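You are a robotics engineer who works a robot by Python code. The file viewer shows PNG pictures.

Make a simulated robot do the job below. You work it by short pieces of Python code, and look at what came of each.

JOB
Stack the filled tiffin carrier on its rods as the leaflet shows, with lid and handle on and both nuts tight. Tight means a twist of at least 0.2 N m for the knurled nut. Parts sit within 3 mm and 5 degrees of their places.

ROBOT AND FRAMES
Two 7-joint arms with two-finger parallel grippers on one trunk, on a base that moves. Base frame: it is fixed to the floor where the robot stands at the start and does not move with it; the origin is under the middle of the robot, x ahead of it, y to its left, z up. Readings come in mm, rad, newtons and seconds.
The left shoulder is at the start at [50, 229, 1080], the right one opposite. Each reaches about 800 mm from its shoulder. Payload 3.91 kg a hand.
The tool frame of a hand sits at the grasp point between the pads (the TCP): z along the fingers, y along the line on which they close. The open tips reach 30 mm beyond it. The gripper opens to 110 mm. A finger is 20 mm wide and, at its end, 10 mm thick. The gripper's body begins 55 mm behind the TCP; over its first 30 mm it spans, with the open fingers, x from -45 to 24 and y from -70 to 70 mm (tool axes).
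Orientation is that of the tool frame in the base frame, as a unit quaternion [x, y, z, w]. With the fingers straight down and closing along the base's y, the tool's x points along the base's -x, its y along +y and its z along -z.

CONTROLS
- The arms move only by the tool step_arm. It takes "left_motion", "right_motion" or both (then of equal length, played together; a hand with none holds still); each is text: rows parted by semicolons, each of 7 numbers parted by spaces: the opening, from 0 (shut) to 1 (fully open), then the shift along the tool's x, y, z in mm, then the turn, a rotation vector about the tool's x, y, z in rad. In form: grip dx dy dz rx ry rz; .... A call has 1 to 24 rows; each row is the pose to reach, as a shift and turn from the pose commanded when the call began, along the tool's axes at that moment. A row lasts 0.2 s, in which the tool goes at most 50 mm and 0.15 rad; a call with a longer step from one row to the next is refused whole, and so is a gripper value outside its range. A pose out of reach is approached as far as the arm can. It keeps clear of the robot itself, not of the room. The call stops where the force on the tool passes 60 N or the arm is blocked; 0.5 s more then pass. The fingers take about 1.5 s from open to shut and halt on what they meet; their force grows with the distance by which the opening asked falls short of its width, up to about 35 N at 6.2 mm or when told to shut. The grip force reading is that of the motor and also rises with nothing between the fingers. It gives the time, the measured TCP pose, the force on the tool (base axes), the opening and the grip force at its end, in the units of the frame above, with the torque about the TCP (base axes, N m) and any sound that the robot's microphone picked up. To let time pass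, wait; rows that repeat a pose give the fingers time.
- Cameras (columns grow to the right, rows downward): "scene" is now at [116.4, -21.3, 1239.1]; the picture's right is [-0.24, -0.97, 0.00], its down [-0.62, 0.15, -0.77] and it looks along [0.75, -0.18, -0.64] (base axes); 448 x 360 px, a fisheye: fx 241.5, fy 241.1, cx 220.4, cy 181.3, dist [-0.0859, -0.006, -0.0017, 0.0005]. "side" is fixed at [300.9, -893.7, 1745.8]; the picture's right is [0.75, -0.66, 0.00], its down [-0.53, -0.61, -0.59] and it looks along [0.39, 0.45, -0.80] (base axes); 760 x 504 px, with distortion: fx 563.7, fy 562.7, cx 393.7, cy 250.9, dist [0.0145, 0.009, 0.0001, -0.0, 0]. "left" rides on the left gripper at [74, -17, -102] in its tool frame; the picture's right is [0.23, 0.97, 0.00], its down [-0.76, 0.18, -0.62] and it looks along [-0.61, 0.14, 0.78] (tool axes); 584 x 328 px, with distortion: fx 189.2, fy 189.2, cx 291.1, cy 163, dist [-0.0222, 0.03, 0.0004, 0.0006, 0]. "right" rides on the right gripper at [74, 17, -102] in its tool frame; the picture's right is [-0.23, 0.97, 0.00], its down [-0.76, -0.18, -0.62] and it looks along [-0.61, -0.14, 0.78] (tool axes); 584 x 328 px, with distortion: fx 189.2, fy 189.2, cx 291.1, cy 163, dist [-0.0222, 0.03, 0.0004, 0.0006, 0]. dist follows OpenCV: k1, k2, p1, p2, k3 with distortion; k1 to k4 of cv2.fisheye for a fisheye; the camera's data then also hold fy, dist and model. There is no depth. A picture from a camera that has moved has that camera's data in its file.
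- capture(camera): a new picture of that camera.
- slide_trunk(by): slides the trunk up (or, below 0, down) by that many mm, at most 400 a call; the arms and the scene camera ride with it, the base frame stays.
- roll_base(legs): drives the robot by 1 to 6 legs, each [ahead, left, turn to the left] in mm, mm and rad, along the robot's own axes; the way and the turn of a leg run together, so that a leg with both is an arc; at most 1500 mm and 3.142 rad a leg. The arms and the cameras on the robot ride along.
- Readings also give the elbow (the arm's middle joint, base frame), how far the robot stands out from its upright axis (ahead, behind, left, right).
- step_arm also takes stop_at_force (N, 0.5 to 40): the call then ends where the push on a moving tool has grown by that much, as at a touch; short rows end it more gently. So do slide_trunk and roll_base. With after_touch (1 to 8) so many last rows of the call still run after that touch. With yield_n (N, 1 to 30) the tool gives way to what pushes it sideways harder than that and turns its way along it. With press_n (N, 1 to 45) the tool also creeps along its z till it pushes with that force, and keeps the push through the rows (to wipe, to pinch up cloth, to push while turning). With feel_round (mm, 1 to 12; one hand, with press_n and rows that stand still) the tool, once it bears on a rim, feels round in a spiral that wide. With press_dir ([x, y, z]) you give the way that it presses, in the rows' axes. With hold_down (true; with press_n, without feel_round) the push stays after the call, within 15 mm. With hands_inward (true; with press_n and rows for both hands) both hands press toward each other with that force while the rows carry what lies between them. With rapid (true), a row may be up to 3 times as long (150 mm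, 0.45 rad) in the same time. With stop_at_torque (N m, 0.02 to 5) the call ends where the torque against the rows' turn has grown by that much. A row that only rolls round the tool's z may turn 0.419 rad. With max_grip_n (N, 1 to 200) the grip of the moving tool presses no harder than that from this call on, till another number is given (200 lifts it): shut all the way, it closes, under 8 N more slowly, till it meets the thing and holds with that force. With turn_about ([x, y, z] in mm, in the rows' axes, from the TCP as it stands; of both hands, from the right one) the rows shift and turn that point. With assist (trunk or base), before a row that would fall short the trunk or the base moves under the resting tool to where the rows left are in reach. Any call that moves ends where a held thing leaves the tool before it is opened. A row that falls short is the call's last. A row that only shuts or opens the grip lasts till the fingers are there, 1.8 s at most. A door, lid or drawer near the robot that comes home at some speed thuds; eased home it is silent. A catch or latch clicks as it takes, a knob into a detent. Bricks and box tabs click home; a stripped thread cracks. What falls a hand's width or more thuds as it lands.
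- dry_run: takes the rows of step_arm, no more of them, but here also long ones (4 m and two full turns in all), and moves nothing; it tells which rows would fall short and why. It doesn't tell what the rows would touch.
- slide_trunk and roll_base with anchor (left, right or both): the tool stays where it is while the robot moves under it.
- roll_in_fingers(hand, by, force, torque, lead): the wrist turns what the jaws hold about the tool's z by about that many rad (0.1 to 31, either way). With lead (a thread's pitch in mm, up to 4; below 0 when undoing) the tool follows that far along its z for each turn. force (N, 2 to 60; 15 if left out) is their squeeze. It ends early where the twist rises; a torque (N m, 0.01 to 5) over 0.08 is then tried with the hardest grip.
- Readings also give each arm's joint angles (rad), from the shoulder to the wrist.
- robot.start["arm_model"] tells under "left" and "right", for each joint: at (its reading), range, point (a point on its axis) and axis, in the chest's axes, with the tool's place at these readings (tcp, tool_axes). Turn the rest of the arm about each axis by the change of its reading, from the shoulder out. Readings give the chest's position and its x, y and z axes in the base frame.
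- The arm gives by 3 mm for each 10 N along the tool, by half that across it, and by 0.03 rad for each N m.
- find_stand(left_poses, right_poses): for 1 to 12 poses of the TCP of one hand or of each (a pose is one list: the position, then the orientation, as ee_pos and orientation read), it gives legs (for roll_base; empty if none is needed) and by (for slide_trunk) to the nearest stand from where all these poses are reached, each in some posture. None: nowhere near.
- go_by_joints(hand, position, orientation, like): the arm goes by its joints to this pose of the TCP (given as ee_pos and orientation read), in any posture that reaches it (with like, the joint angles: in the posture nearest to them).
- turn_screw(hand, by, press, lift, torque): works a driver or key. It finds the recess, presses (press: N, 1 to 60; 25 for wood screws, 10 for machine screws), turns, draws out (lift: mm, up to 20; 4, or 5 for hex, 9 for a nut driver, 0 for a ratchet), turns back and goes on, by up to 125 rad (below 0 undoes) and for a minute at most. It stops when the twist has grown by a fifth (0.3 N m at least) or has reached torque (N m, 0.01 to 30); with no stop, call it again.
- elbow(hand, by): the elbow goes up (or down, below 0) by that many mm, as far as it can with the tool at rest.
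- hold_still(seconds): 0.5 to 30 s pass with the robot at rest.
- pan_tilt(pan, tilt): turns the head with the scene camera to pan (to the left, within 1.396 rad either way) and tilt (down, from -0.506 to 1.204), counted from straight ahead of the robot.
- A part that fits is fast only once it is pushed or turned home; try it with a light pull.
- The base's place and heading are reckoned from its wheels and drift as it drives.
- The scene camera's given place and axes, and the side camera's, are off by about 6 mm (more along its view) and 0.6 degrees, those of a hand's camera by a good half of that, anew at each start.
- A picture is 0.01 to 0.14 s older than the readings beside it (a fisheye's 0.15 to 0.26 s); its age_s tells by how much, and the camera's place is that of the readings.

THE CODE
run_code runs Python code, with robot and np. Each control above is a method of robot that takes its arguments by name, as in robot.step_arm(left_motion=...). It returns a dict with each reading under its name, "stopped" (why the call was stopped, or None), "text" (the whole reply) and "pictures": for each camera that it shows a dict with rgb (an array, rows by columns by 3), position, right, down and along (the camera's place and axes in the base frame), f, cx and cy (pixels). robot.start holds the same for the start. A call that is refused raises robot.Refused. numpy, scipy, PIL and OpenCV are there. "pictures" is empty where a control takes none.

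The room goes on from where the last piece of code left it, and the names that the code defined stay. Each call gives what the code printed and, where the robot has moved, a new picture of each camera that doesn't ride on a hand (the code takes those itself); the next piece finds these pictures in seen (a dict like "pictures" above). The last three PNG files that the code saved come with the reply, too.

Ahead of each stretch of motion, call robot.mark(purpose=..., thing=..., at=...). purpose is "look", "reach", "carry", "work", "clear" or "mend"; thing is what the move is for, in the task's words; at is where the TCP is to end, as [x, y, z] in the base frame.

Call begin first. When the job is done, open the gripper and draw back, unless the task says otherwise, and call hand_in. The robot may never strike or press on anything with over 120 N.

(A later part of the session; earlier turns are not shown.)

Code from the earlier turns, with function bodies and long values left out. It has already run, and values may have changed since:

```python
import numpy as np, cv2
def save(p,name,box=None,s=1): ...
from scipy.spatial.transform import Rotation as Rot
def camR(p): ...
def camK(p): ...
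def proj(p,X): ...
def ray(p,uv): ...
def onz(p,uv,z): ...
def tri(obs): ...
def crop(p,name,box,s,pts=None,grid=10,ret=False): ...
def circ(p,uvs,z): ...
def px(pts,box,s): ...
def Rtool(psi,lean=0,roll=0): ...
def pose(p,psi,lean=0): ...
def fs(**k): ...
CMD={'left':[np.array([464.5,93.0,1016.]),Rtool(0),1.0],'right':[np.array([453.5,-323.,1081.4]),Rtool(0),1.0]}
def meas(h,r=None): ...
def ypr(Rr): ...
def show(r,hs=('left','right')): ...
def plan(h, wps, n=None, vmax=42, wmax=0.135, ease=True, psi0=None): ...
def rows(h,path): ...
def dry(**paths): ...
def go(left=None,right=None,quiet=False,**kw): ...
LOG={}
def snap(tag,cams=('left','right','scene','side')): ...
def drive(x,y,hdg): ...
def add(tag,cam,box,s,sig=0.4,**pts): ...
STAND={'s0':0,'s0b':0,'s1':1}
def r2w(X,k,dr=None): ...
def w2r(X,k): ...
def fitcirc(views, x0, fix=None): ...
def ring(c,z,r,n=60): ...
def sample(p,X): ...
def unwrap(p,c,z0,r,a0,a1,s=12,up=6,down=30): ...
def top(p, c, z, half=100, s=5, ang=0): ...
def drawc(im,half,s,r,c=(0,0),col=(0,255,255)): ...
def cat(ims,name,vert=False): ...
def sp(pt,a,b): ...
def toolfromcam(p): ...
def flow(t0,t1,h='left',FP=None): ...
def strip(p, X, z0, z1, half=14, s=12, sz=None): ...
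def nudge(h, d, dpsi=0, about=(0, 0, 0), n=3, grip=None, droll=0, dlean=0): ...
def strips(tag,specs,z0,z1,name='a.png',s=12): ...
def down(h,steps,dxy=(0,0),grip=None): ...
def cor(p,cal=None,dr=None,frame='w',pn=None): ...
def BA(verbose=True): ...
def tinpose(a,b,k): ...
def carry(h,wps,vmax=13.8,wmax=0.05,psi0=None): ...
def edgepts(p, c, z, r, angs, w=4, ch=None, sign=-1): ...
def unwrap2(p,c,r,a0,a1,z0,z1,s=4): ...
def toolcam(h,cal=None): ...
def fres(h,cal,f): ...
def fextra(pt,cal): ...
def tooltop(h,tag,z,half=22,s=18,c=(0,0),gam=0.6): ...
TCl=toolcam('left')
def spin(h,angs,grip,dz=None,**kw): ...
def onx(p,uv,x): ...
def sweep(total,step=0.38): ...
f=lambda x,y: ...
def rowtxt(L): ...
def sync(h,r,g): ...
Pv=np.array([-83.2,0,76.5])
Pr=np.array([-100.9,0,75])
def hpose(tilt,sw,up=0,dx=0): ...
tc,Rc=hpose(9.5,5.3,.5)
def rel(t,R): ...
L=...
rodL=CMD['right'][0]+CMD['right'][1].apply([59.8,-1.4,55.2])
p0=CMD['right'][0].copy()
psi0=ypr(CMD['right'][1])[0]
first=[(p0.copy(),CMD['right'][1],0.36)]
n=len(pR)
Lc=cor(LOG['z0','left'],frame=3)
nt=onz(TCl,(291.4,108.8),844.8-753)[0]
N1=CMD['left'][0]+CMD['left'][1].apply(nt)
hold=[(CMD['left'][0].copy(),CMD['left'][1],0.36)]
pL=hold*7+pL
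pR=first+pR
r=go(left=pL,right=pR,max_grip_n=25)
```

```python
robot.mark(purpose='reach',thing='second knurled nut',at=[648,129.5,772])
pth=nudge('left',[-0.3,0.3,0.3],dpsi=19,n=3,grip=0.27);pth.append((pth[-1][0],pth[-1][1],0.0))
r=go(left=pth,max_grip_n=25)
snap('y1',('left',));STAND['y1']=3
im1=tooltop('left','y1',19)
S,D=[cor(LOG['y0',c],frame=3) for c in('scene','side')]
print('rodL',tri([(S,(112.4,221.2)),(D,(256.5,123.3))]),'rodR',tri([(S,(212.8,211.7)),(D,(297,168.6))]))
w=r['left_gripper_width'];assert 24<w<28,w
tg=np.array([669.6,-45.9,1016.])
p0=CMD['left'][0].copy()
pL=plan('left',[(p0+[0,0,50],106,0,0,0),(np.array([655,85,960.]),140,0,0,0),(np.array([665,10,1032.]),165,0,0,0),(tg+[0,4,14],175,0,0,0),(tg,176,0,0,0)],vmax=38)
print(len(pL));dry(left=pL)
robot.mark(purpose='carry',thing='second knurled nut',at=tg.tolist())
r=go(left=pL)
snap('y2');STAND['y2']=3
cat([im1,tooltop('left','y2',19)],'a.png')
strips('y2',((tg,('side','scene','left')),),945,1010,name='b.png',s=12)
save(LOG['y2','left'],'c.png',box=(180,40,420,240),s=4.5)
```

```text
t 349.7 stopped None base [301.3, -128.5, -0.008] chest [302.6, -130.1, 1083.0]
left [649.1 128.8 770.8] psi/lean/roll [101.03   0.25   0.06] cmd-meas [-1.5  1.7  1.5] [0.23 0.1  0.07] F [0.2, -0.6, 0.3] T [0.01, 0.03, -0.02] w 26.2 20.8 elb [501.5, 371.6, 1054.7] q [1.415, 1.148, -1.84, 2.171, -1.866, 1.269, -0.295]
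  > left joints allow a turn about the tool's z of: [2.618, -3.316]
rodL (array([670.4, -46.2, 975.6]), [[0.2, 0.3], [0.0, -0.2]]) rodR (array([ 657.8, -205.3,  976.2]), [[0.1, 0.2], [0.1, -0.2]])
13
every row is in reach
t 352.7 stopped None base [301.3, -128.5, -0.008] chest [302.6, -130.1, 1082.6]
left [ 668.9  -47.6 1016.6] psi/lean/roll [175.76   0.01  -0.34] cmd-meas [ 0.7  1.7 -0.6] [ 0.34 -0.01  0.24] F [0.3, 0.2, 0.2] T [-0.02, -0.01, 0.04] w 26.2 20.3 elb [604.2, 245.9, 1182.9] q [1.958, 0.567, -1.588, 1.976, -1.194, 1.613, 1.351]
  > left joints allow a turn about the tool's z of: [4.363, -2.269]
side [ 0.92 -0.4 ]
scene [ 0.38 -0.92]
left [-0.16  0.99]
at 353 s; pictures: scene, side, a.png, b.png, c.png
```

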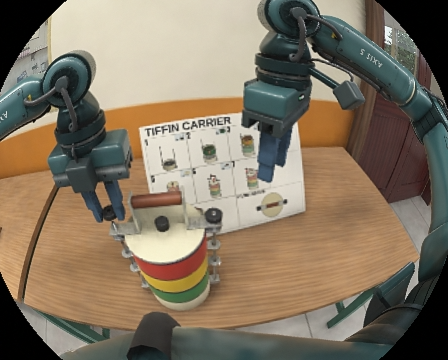

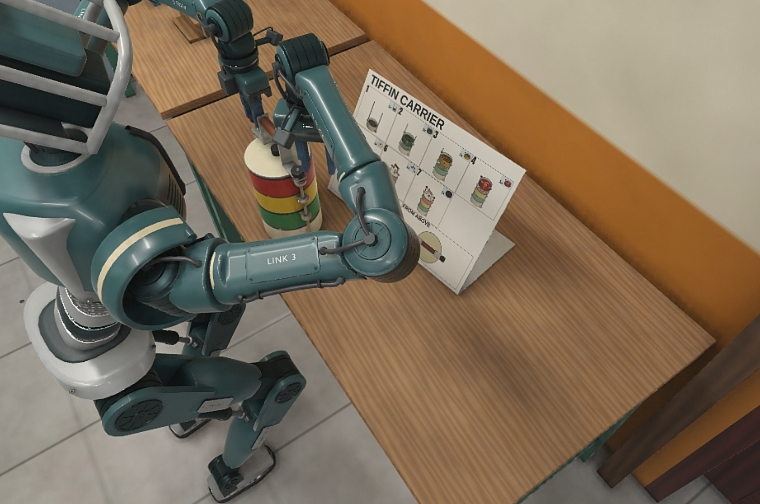

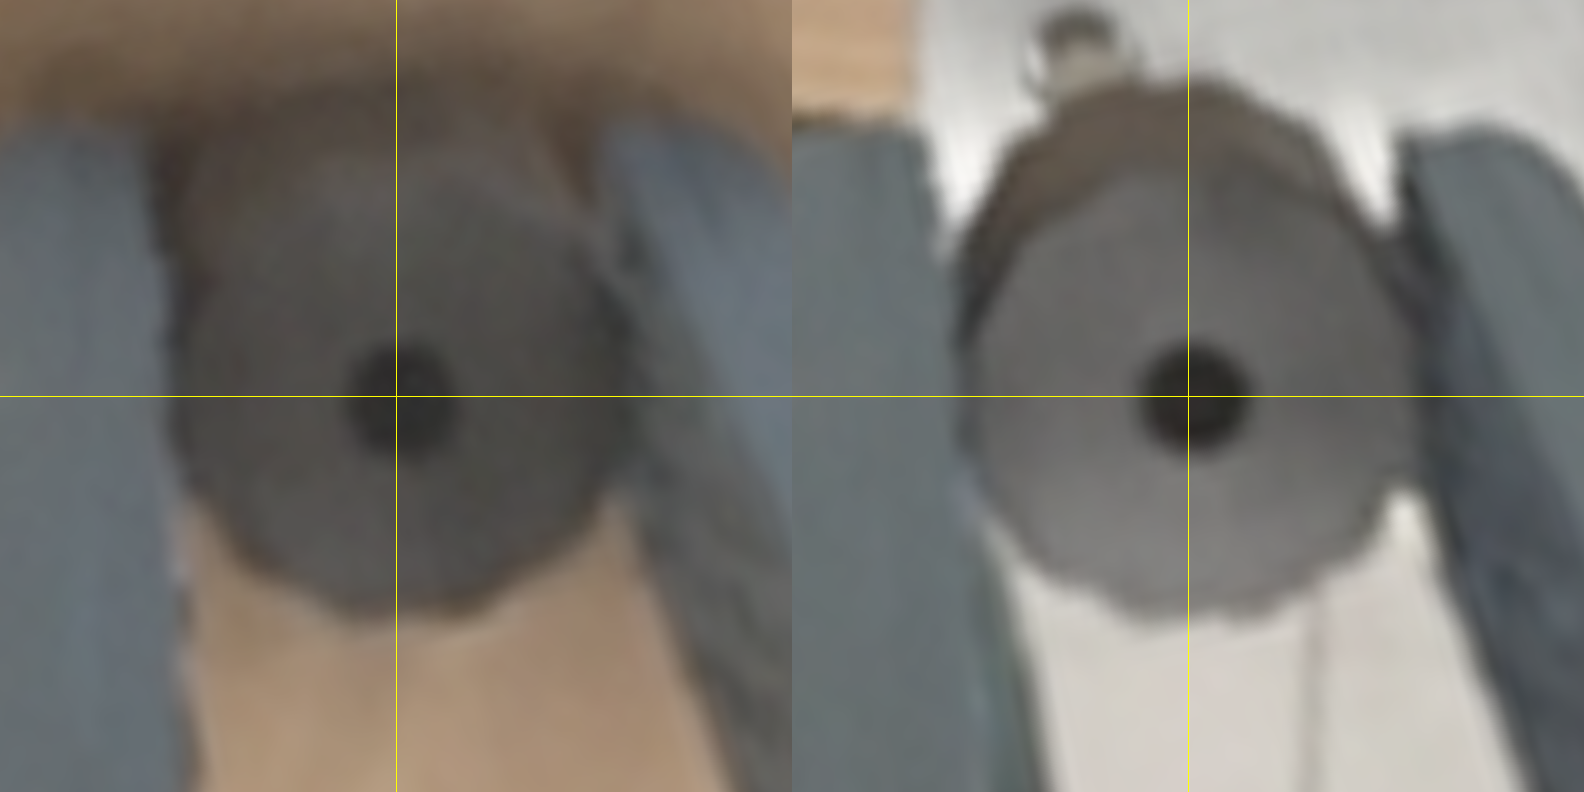

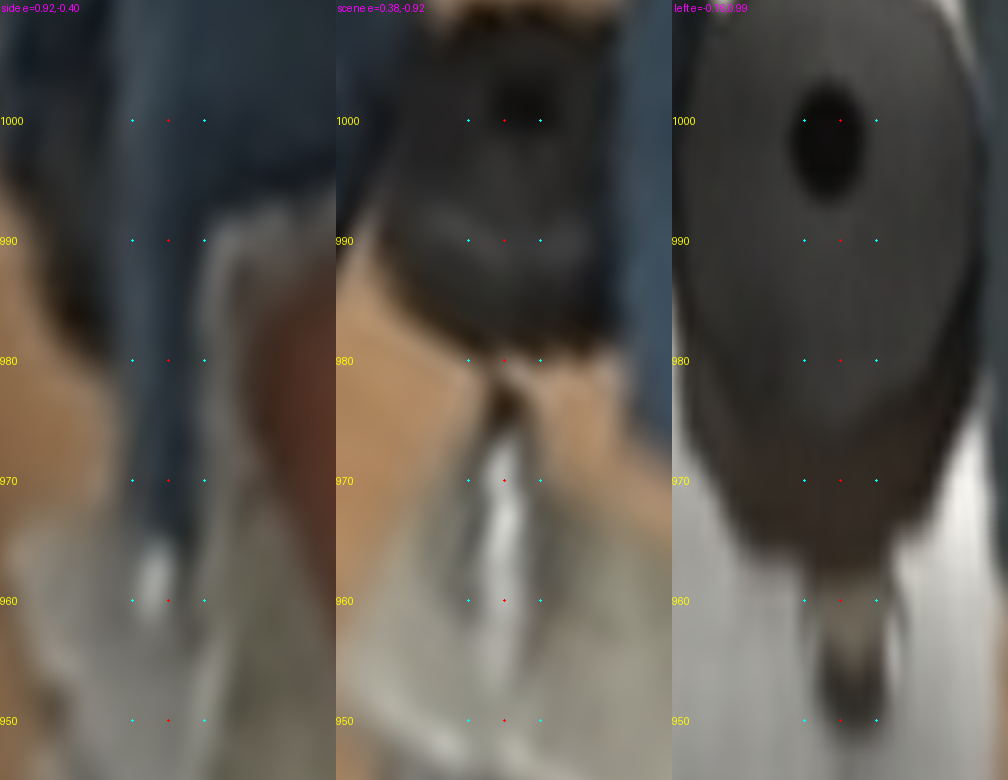

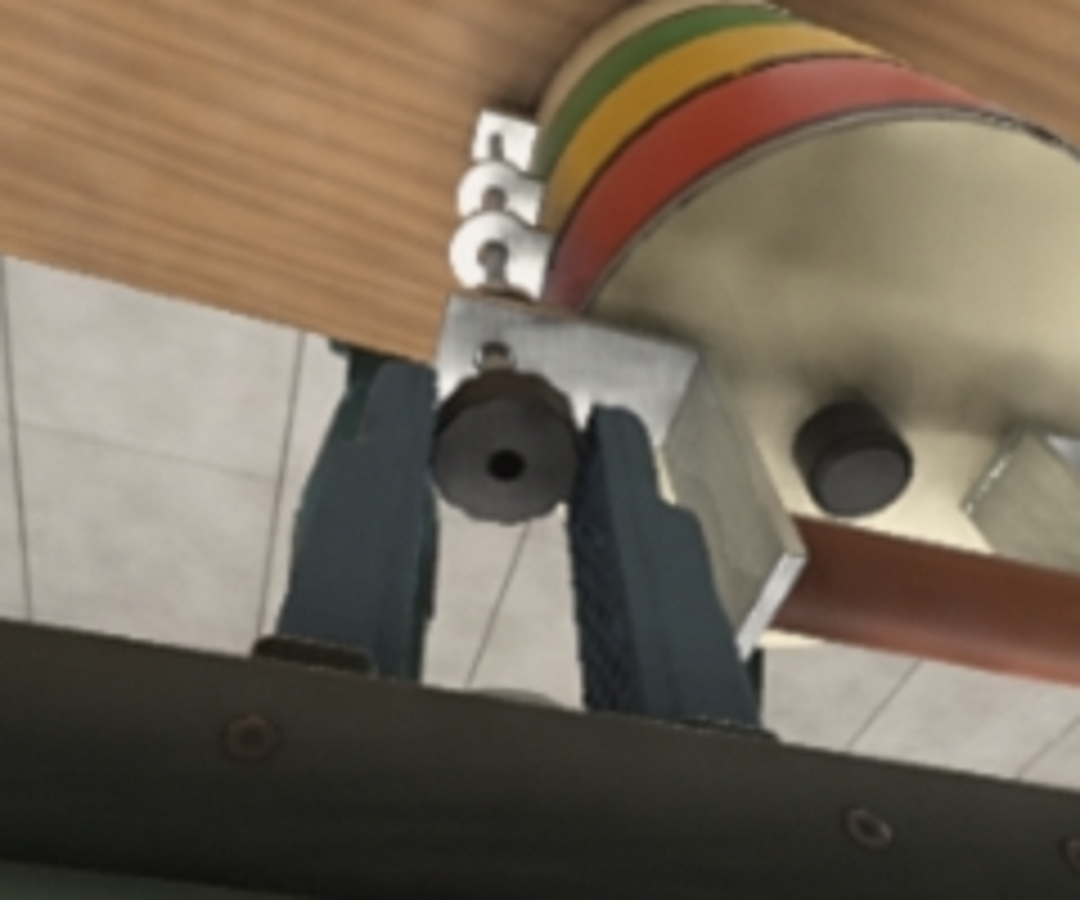

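```python
cat([tooltop('left','y2',57.8,half=24,s=16,gam=1),tooltop('left','y2',61.3,half=24,s=16,gam=1)],'a.png')
crop(LOG['y2','side'],'b.png',(238,95,278,140),20)
crop(LOG['y2','scene'],'c.png',(92,195,135,245),18)
```

```text
at 353 s; pictures: a.png, b.png, c.png
```

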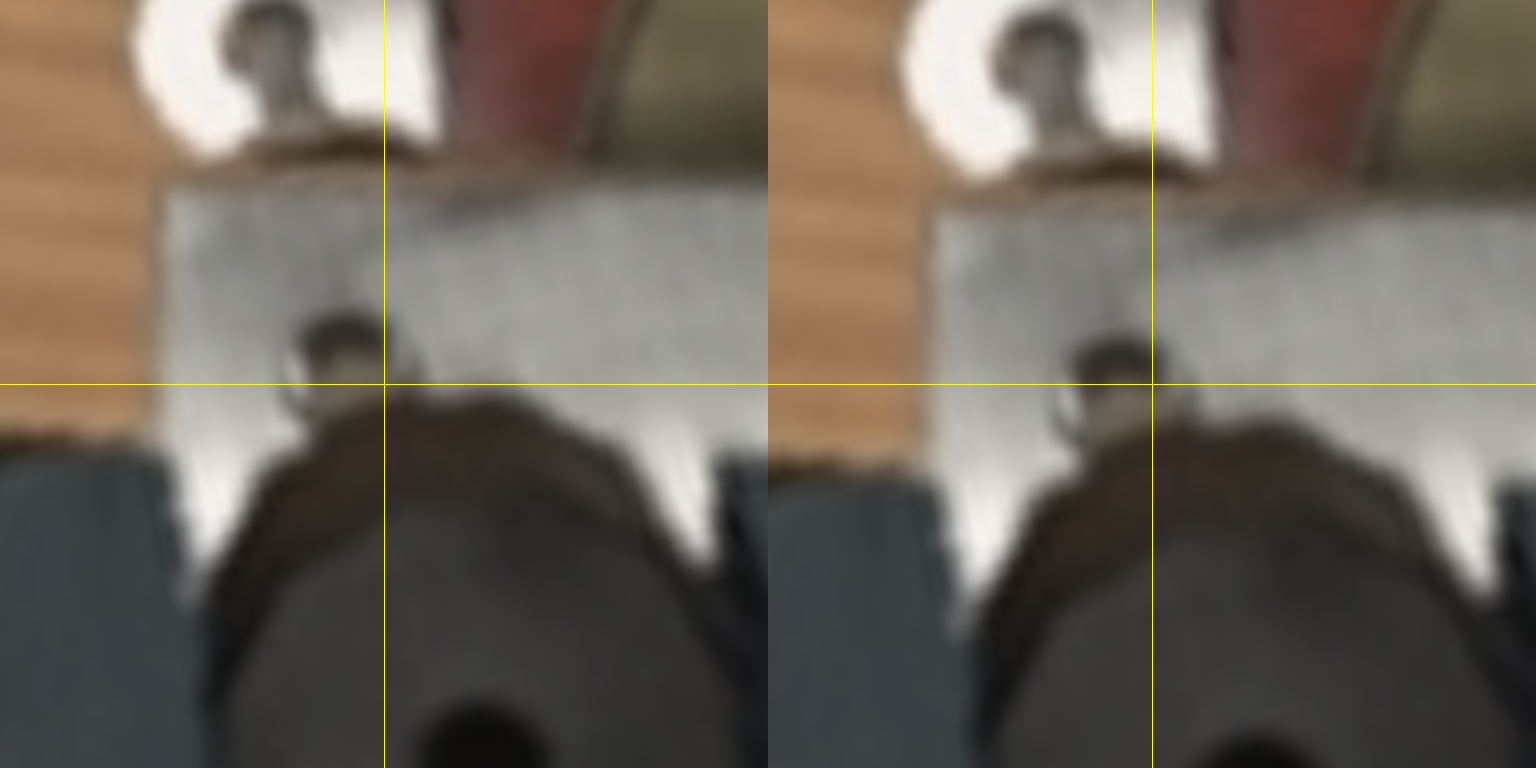

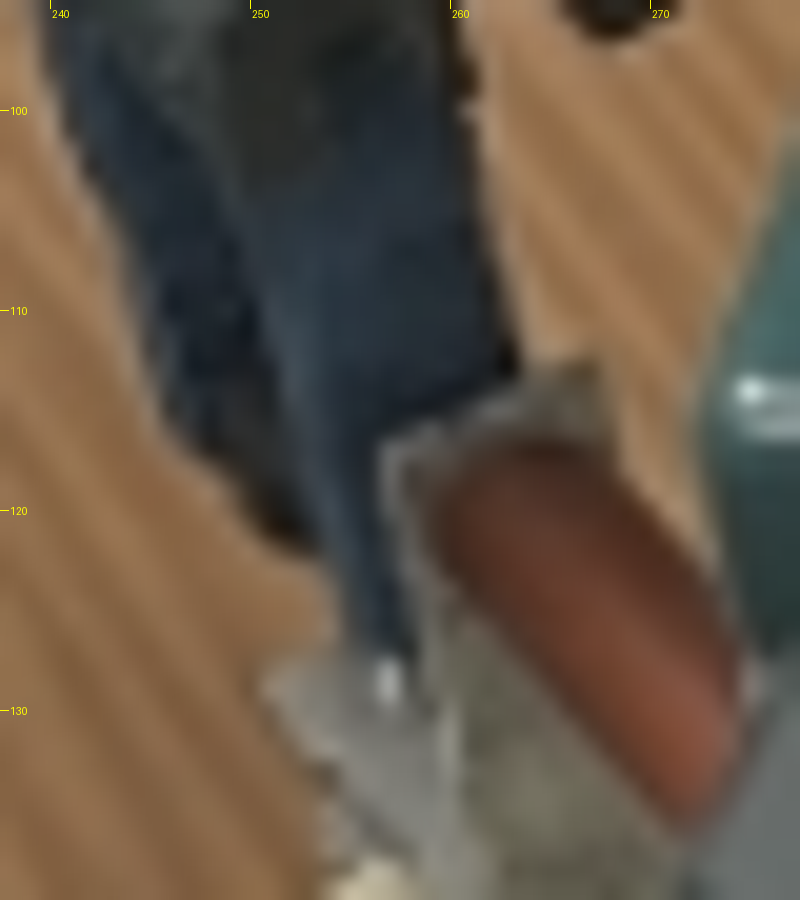

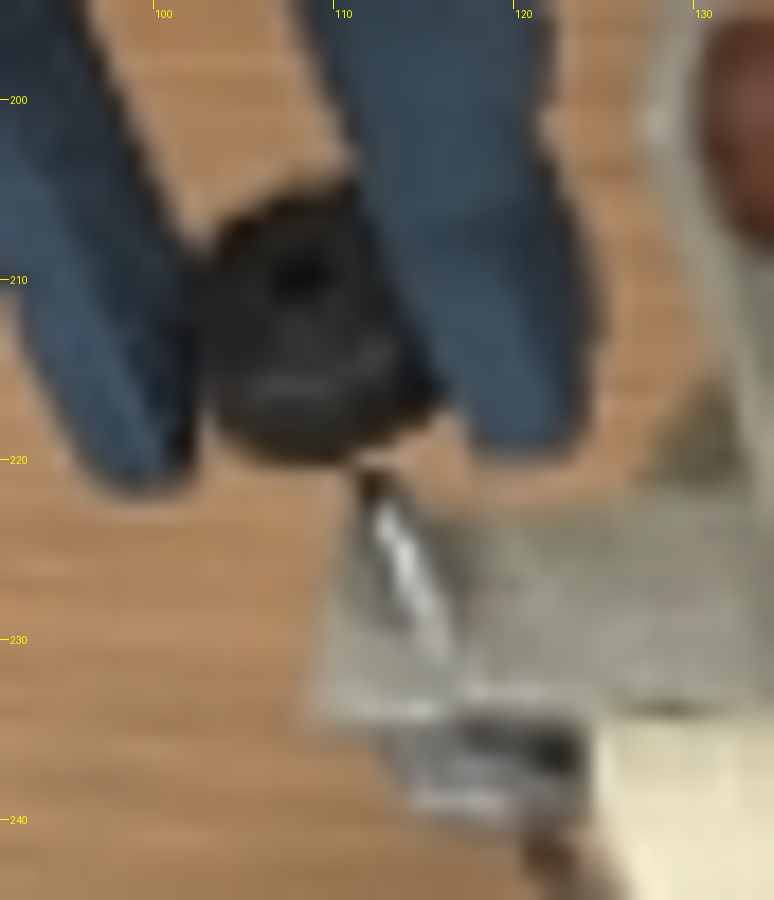

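```python
S,D,Lc=[cor(LOG['y2',c],frame=3) for c in('scene','side','left')]
for z in(997,998,999,1000,1001): print(z,onz(S,(108.4,209.8),z).round(1))
th=np.radians(np.arange(0,360,10))
def ring(c,z,r=13.2): return np.c_[c[0]+r*np.cos(th),c[1]+r*np.sin(th),np.full(len(th),z)]
ims=[]
for z in (998,1000.5):
    c=onz(S,(108.4,209.8),z)[0]
    P_=np.r_[ring(c,z),ring(c,z-14.2)]
    Q=CMD['left'][1];t0=c+[0,0,18.3]
    F=np.array([t0+Q.apply([sx*10,sy*13,zz]) for sx in(-1,1) for sy in(-1,1) for zz in np.arange(-30,30,3)])
    rod=np.array([[670.2,-46.1,zz] for zz in np.arange(958,977,3)])
    ims.append(crop(LOG['y2','side'],None,(238,95,270,135),22,pts=proj(D,np.r_[P_,F,rod]),ret=True))
cat(ims,'a.png')
```

```text
997 [[674.9 -45.9 997. ]]
998 [[673.8 -46.4 998. ]]
999 [[672.7 -46.8 999. ]]
1000 [[ 671.7  -47.3 1000. ]]
1001 [[ 670.6  -47.7 1001. ]]
at 353 s; pictures: a.png
```

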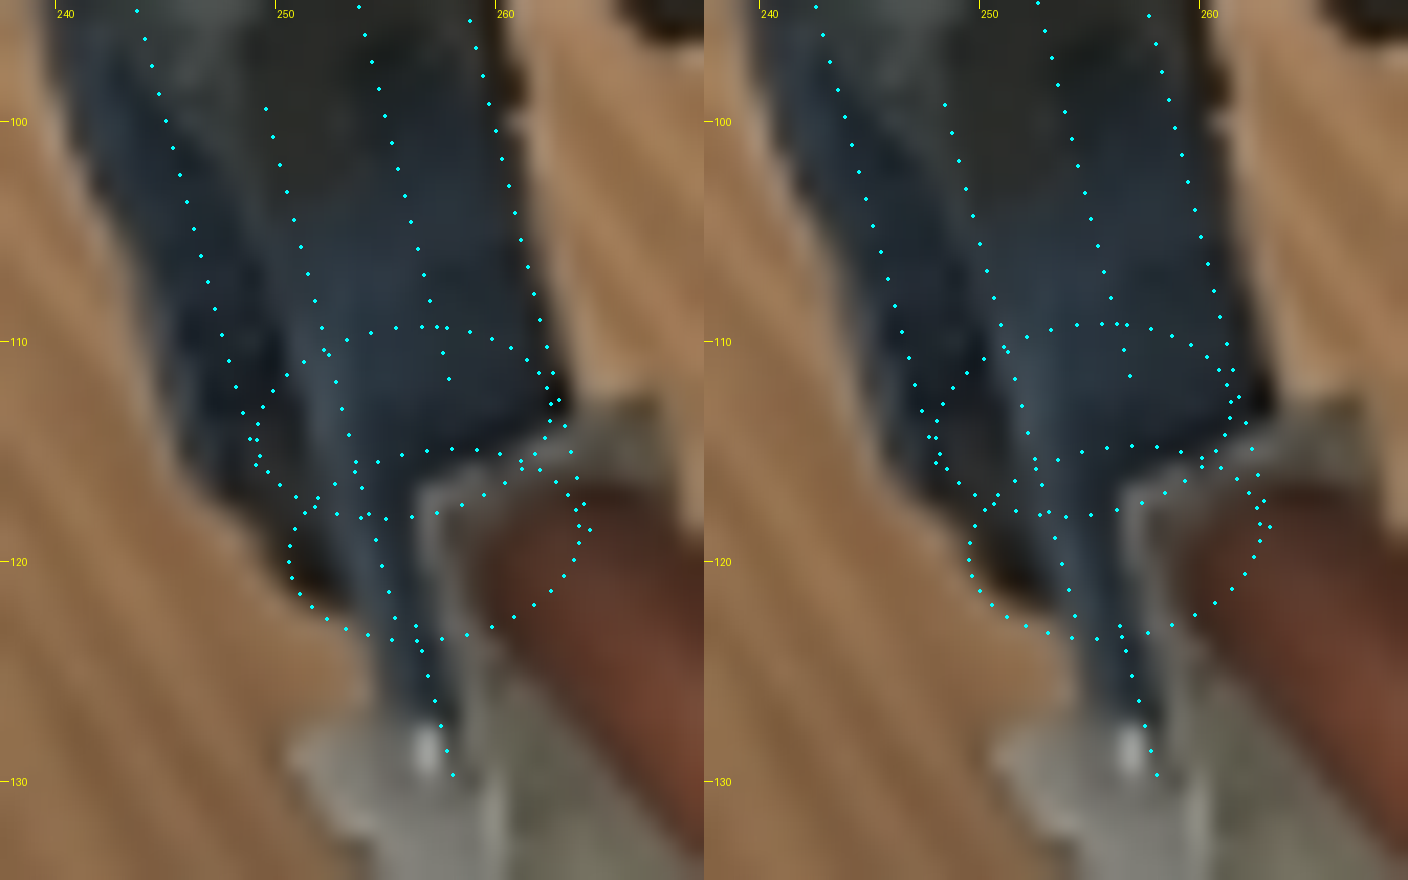

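```python
p0,Q0,_=CMD['left'];tg=p0+[-1.4,2.1,0]
robot.mark(purpose='carry',thing='second knurled nut',at=[tg[0],tg[1],1005])
pth=[(np.r_[tg[:2],z],Q0,0.) for z in (1014,1011,1009,1007.5,1006,1004.5,1003,1001.5)]
r=go(left=pth,stop_at_force=3.5)
snap('y3');STAND['y3']=3
zt=r['left_ee_pos'][2]
cat([tooltop('left','y3',19),tooltop('left','y3',zt+1-958.5)],'a.png')
strips('y3',((tg,('side','scene','left')),),945,1010,name='b.png',s=12)
```

```text
t 354.7 stopped None base [301.3, -128.5, -0.008] chest [302.6, -130.2, 1082.6]
left [ 668.7  -43.4 1001.5] psi/lean/roll [175.76   0.01  -0.34] cmd-meas [-0.5 -0.4  0. ] [ 0.34 -0.01  0.24] F [0.2, -0.8, -0.4] T [-0.01, 0.03, 0.01] w 26.2 20.3 elb [610.0, 251.7, 1177.7] q [1.936, 0.579, -1.602, 2.0, -1.222, 1.592, 1.354]
  > left joints allow a turn about the tool's z of: [4.363, -2.269]
side [ 0.92 -0.4 ]
scene [ 0.39 -0.92]
left [-0.15  0.99]
at 355 s; pictures: scene, side, a.png, b.png
```

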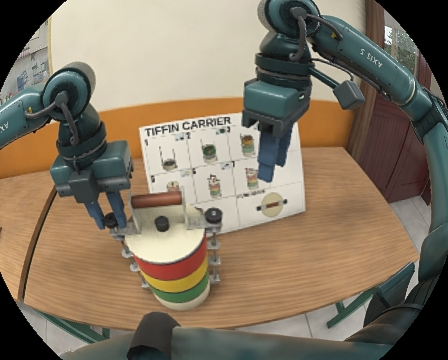

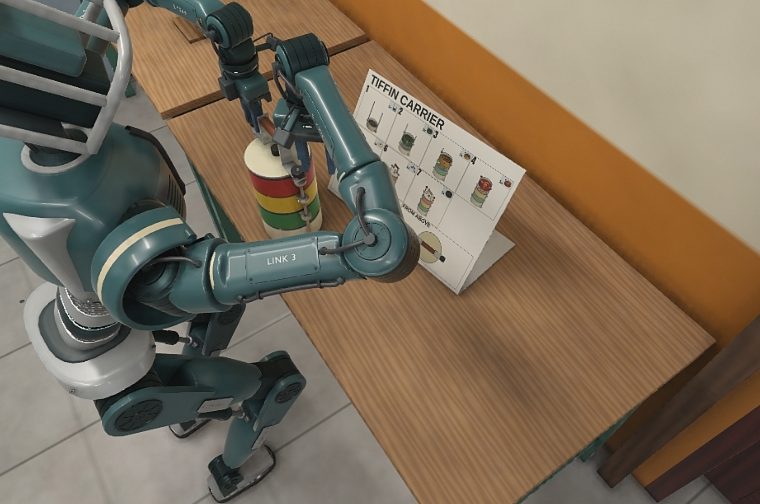

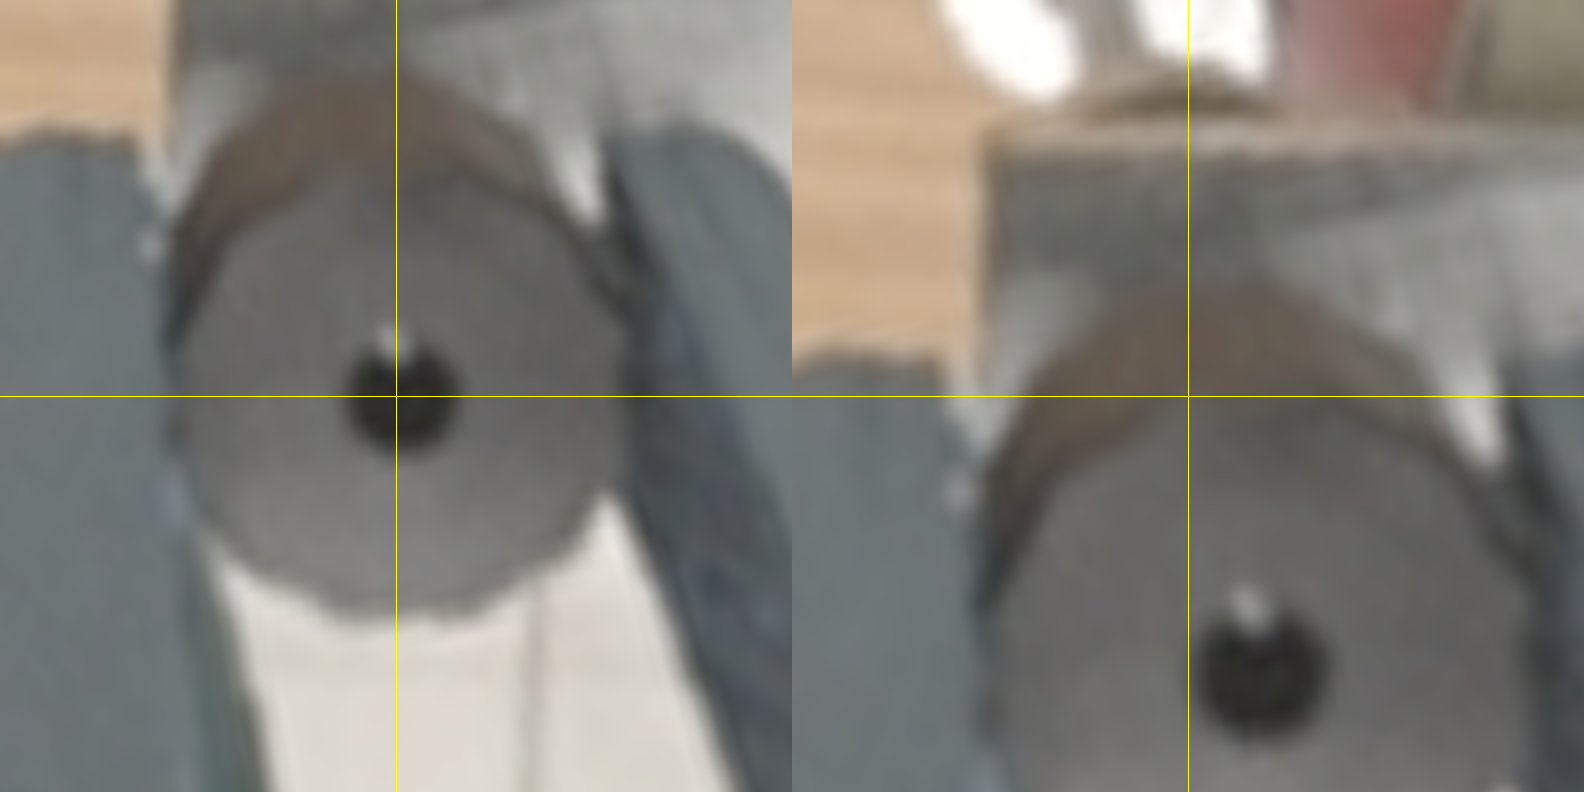

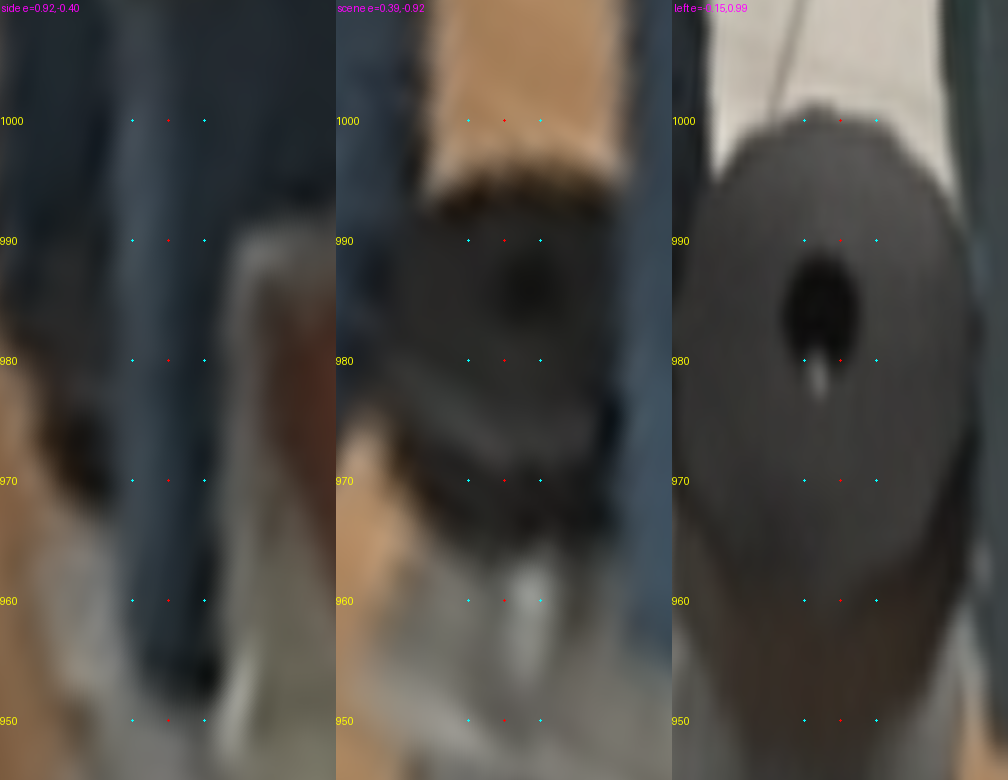

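```python
p0,Q0,_=CMD['left']
robot.mark(purpose='work',thing='second knurled nut',at=[p0[0],p0[1],993])
pth=[(np.r_[p0[:2],z],Q0,0.) for z in (999.5,997.5,996,994.5,993.3,992.2,991.2)]
r=go(left=pth,stop_at_force=3)
a=sweep(np.radians(240),0.38)
r=spin('left',a,0.0,press_n=3,stop_at_torque=0.2)
snap('y4');STAND['y4']=3
cat([tooltop('left','y4',19)],'a.png')
crop(LOG['y4','scene'],'b.png',(85,175,235,260),8)
```

```text
t 356.2 stopped stopped in row 5 (left hand): the force on the tool changed by as much as was asked; the commanded pose now lies on the row's line, as far along as the tool got base [301.3, -128.5, -0.008] chest [302.7, -130.5, 1082.6]
left [668.4 -45.3 995.9] psi/lean/roll [175.76  -0.1   -0.35] cmd-meas [0. 0. 0.] [0. 0. 0.] F [0.4, -2.6, -1.6] T [-0.02, -0.01, 0.03] w 26.2 20.6 elb [610.5, 249.6, 1173.6] q [1.923, 0.581, -1.611, 2.009, -1.237, 1.58, 1.358]
  > left joints allow a turn about the tool's z of: [4.363, -2.269]
  > stopped in row 5 (left hand): the force on the tool changed by as much as was asked; the commanded pose now lies on the row's line, as far along as the tool got
t 359.4 stopped None base [301.3, -128.5, -0.008] chest [302.4, -130.5, 1082.6]
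left [668.9 -45.  994.4] psi/lean/roll [-64.17  -0.53   0.21] cmd-meas [0. 0. 0.] [0. 0. 0.] F [-0.5, -2.9, 3.9] T [0.0, 0.02, 0.04] w 26.2 20.2 elb [631.1, 241.7, 1091.7] q [1.588, 0.543, -1.241, 2.012, -1.407, 1.861, -2.758]
  > left joints allow a turn about the tool's z of: [0.175, -6.283]
at 359 s; pictures: scene, side, a.png, b.png
```

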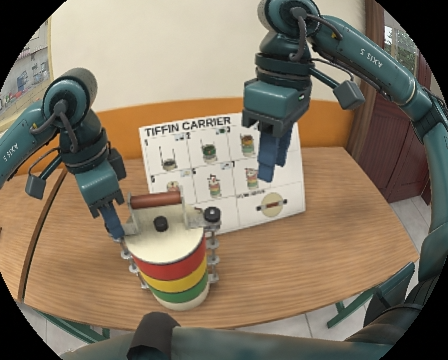

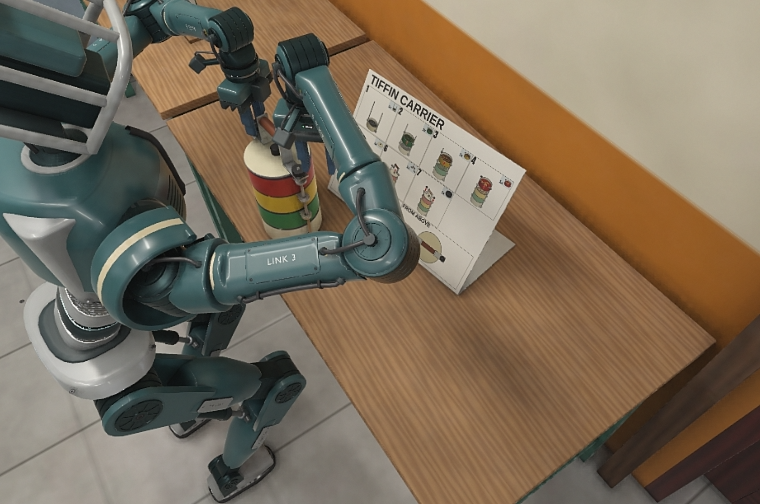

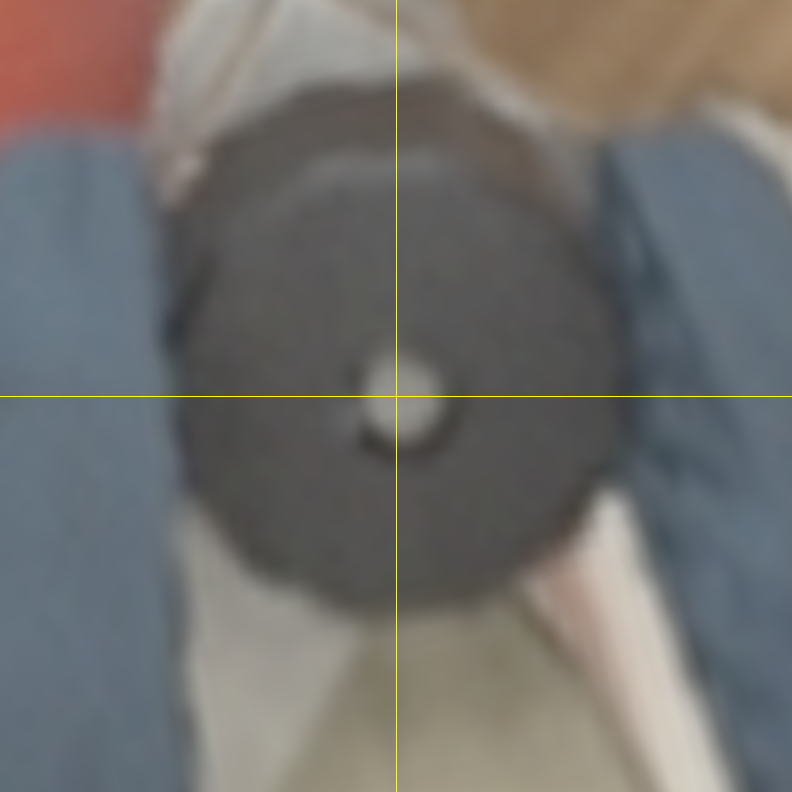

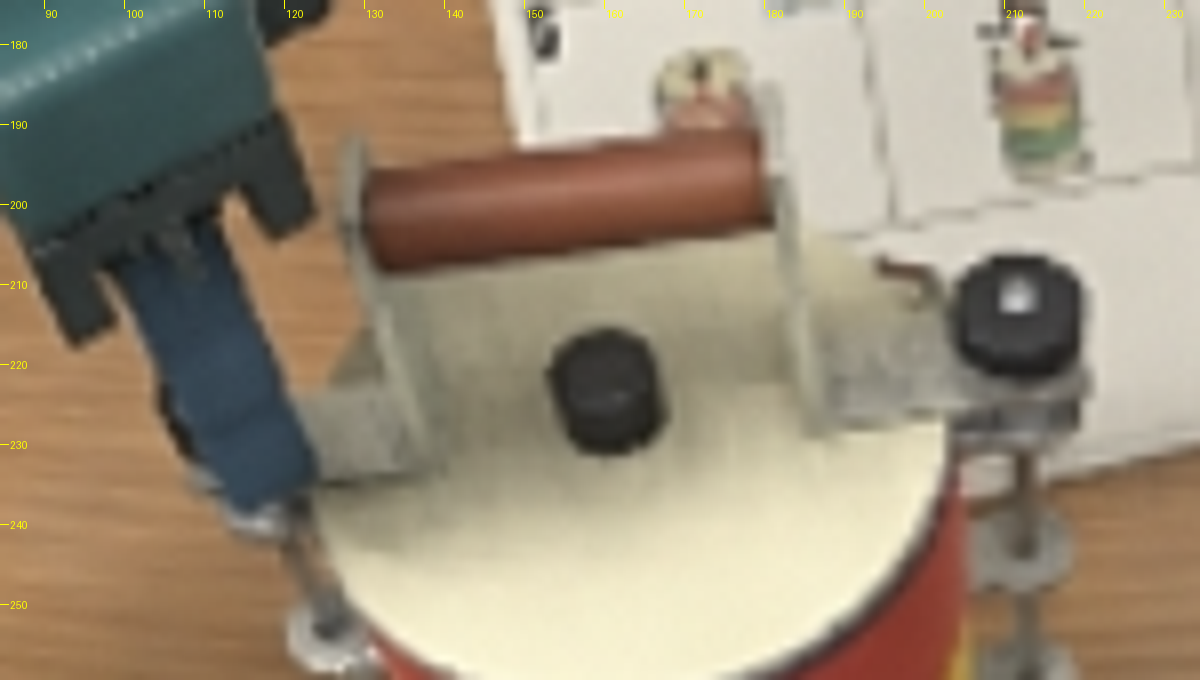

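```python
def back(h,deg,d=(0,0,0),g=0.3):
    # open, then wind back (counter-clockwise); d: shift in base axes
    t=CMD[h][1].inv().apply(d)
    a=sweep(-np.radians(deg),0.40)
    txt='%.3f %.2f %.2f %.2f 0 0 0; '%(g,*t)+'; '.join('%.3f %.2f %.2f %.2f 0 0 %.4f'%(g,*t,x) for x in a)
    r=robot.step_arm(**{h+'_motion':txt},stop_at_force=10);sync(h,r,g);return r
def fwd(h,deg,t=(0,0,0),about=(0,0,0),tq=0.2,grip=25,step=0.40):
    # shut on the nut (shift t in tool axes), then turn clockwise
    r=robot.step_arm(**{h+'_motion':'0.265 %.2f %.2f %.2f 0 0 0; 0 %.2f %.2f %.2f 0 0 0'%(*t,*t)},max_grip_n=grip)
    q0=meas(h,r)[1];print('grip',r[h+'_gripper_width'],r[h+'_gripper_force'],r[h+'_contact_force'],r[h+'_wrist_torque'])
    a=sweep(np.radians(deg),step)
    txt='; '.join('0 0 0 %.2f 0 0 %.4f'%(x/6.28,x) for x in a)
    r=robot.step_arm(**{h+'_motion':txt},turn_about=list(about),stop_at_torque=tq);sync(h,r,0.)
    print('turned (mod 360)',(ypr(q0)[0]-ypr(CMD[h][1])[0])%360);return r
robot.mark(purpose='work',thing='second knurled nut',at=[669,-46,994])
r=back('left',360,d=(0,-1.3,0))
snap('y5');STAND['y5']=3
cat([tooltop('left','y5',19)],'a.png')
crop(LOG['y5','scene'],'b.png',(85,175,235,260),8)
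```

```text
t 363.9 stopped None base [301.3, -128.5, -0.008] chest [302.6, -128.6, 1080.7]
left [668.4 -45.8 993.6] psi/lean/roll [-63.76  -0.1   -0.06] cmd-meas [0. 0. 0.] [0. 0. 0.] F [0.0, 0.1, 0.7] T [0.01, -0.01, -0.01] w 33.2 0.0 elb [516.8, 161.1, 1340.8] q [2.63, 0.251, -2.421, 2.009, -0.627, 0.972, 3.007]
  > left joints allow a turn about the tool's z of: [6.283, -0.175]
at 364 s; pictures: scene, side, a.png, b.png
```

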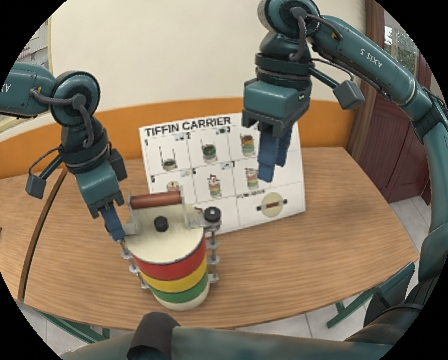

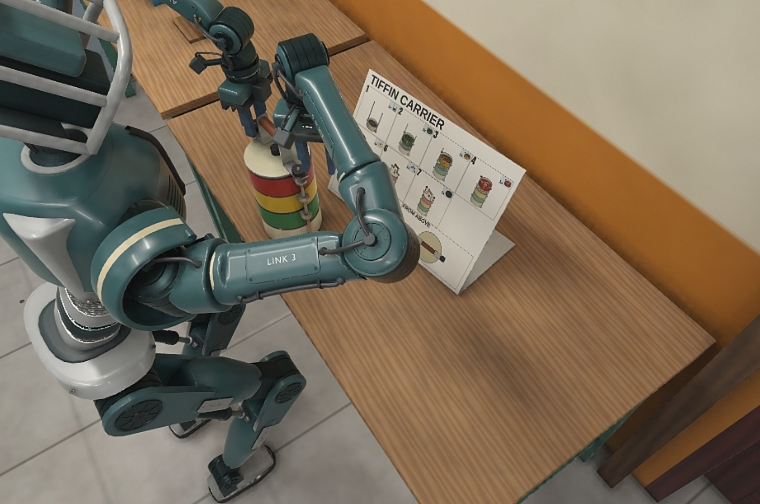

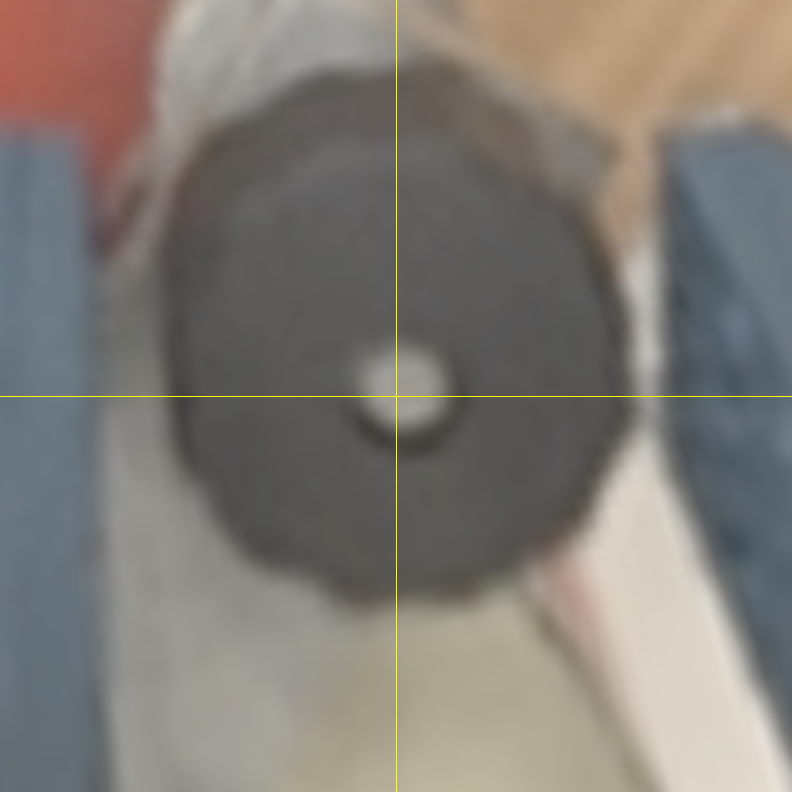

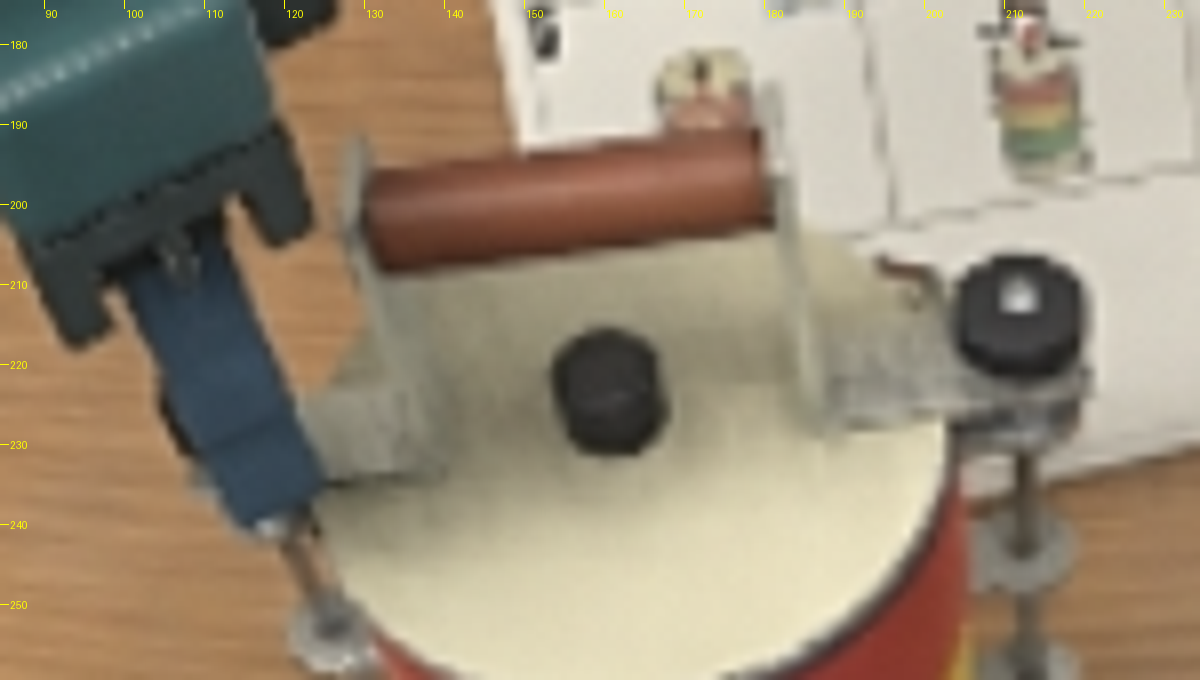

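```python
robot.mark(purpose='work',thing='second knurled nut',at=[669,-46,992.5])
r=fwd('left',360,t=(0.5,0,0),tq=0.15)
snap('y6',('left','scene'));STAND['y6']=3
if not r['stopped']:
    r=back('left',360)
    snap('y7',('left','scene'));STAND['y7']=3
    cat([tooltop('left','y6',19),tooltop('left','y7',19)],'a.png')
    crop(LOG['y7','scene'],'b.png',(85,175,235,260),8)
```

```text
grip 25.8 20.8 [1.1, -3.3, 2.4] [-0.04, 0.01, -0.01]
t 369.1 stopped None base [301.3, -128.6, -0.008] chest [302.3, -130.0, 1079.7]
left [668.6 -45.1 992.4] psi/lean/roll [-64.17  -0.41   0.01] cmd-meas [0. 0. 0.] [0. 0. 0.] F [-0.9, -2.4, 0.0] T [0.0, 0.01, 0.02] w 25.8 20.4 elb [612.7, 251.3, 1155.4] q [1.861, 0.583, -1.543, 2.016, -1.274, 1.628, -2.81]
  > left joints allow a turn about the tool's z of: [0.175, -6.283]
turned (mod 360) 0.4100000000000037
t 373.5 stopped None base [301.3, -128.5, -0.008] chest [301.8, -129.2, 1081.9]
left [668.6 -45.4 992.5] psi/lean/roll [-63.6   -0.1   -0.06] cmd-meas [0. 0. 0.] [0. 0. 0.] F [0.4, 0.7, -0.3] T [0.03, -0.01, -0.03] w 33.2 0.0 elb [518.2, 166.3, 1339.5] q [2.625, 0.258, -2.416, 2.014, -0.639, 0.97, 3.023]
  > left joints allow a turn about the tool's z of: [6.283, -0.175]
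at 373 s; pictures: scene, side, a.png, b.png
```

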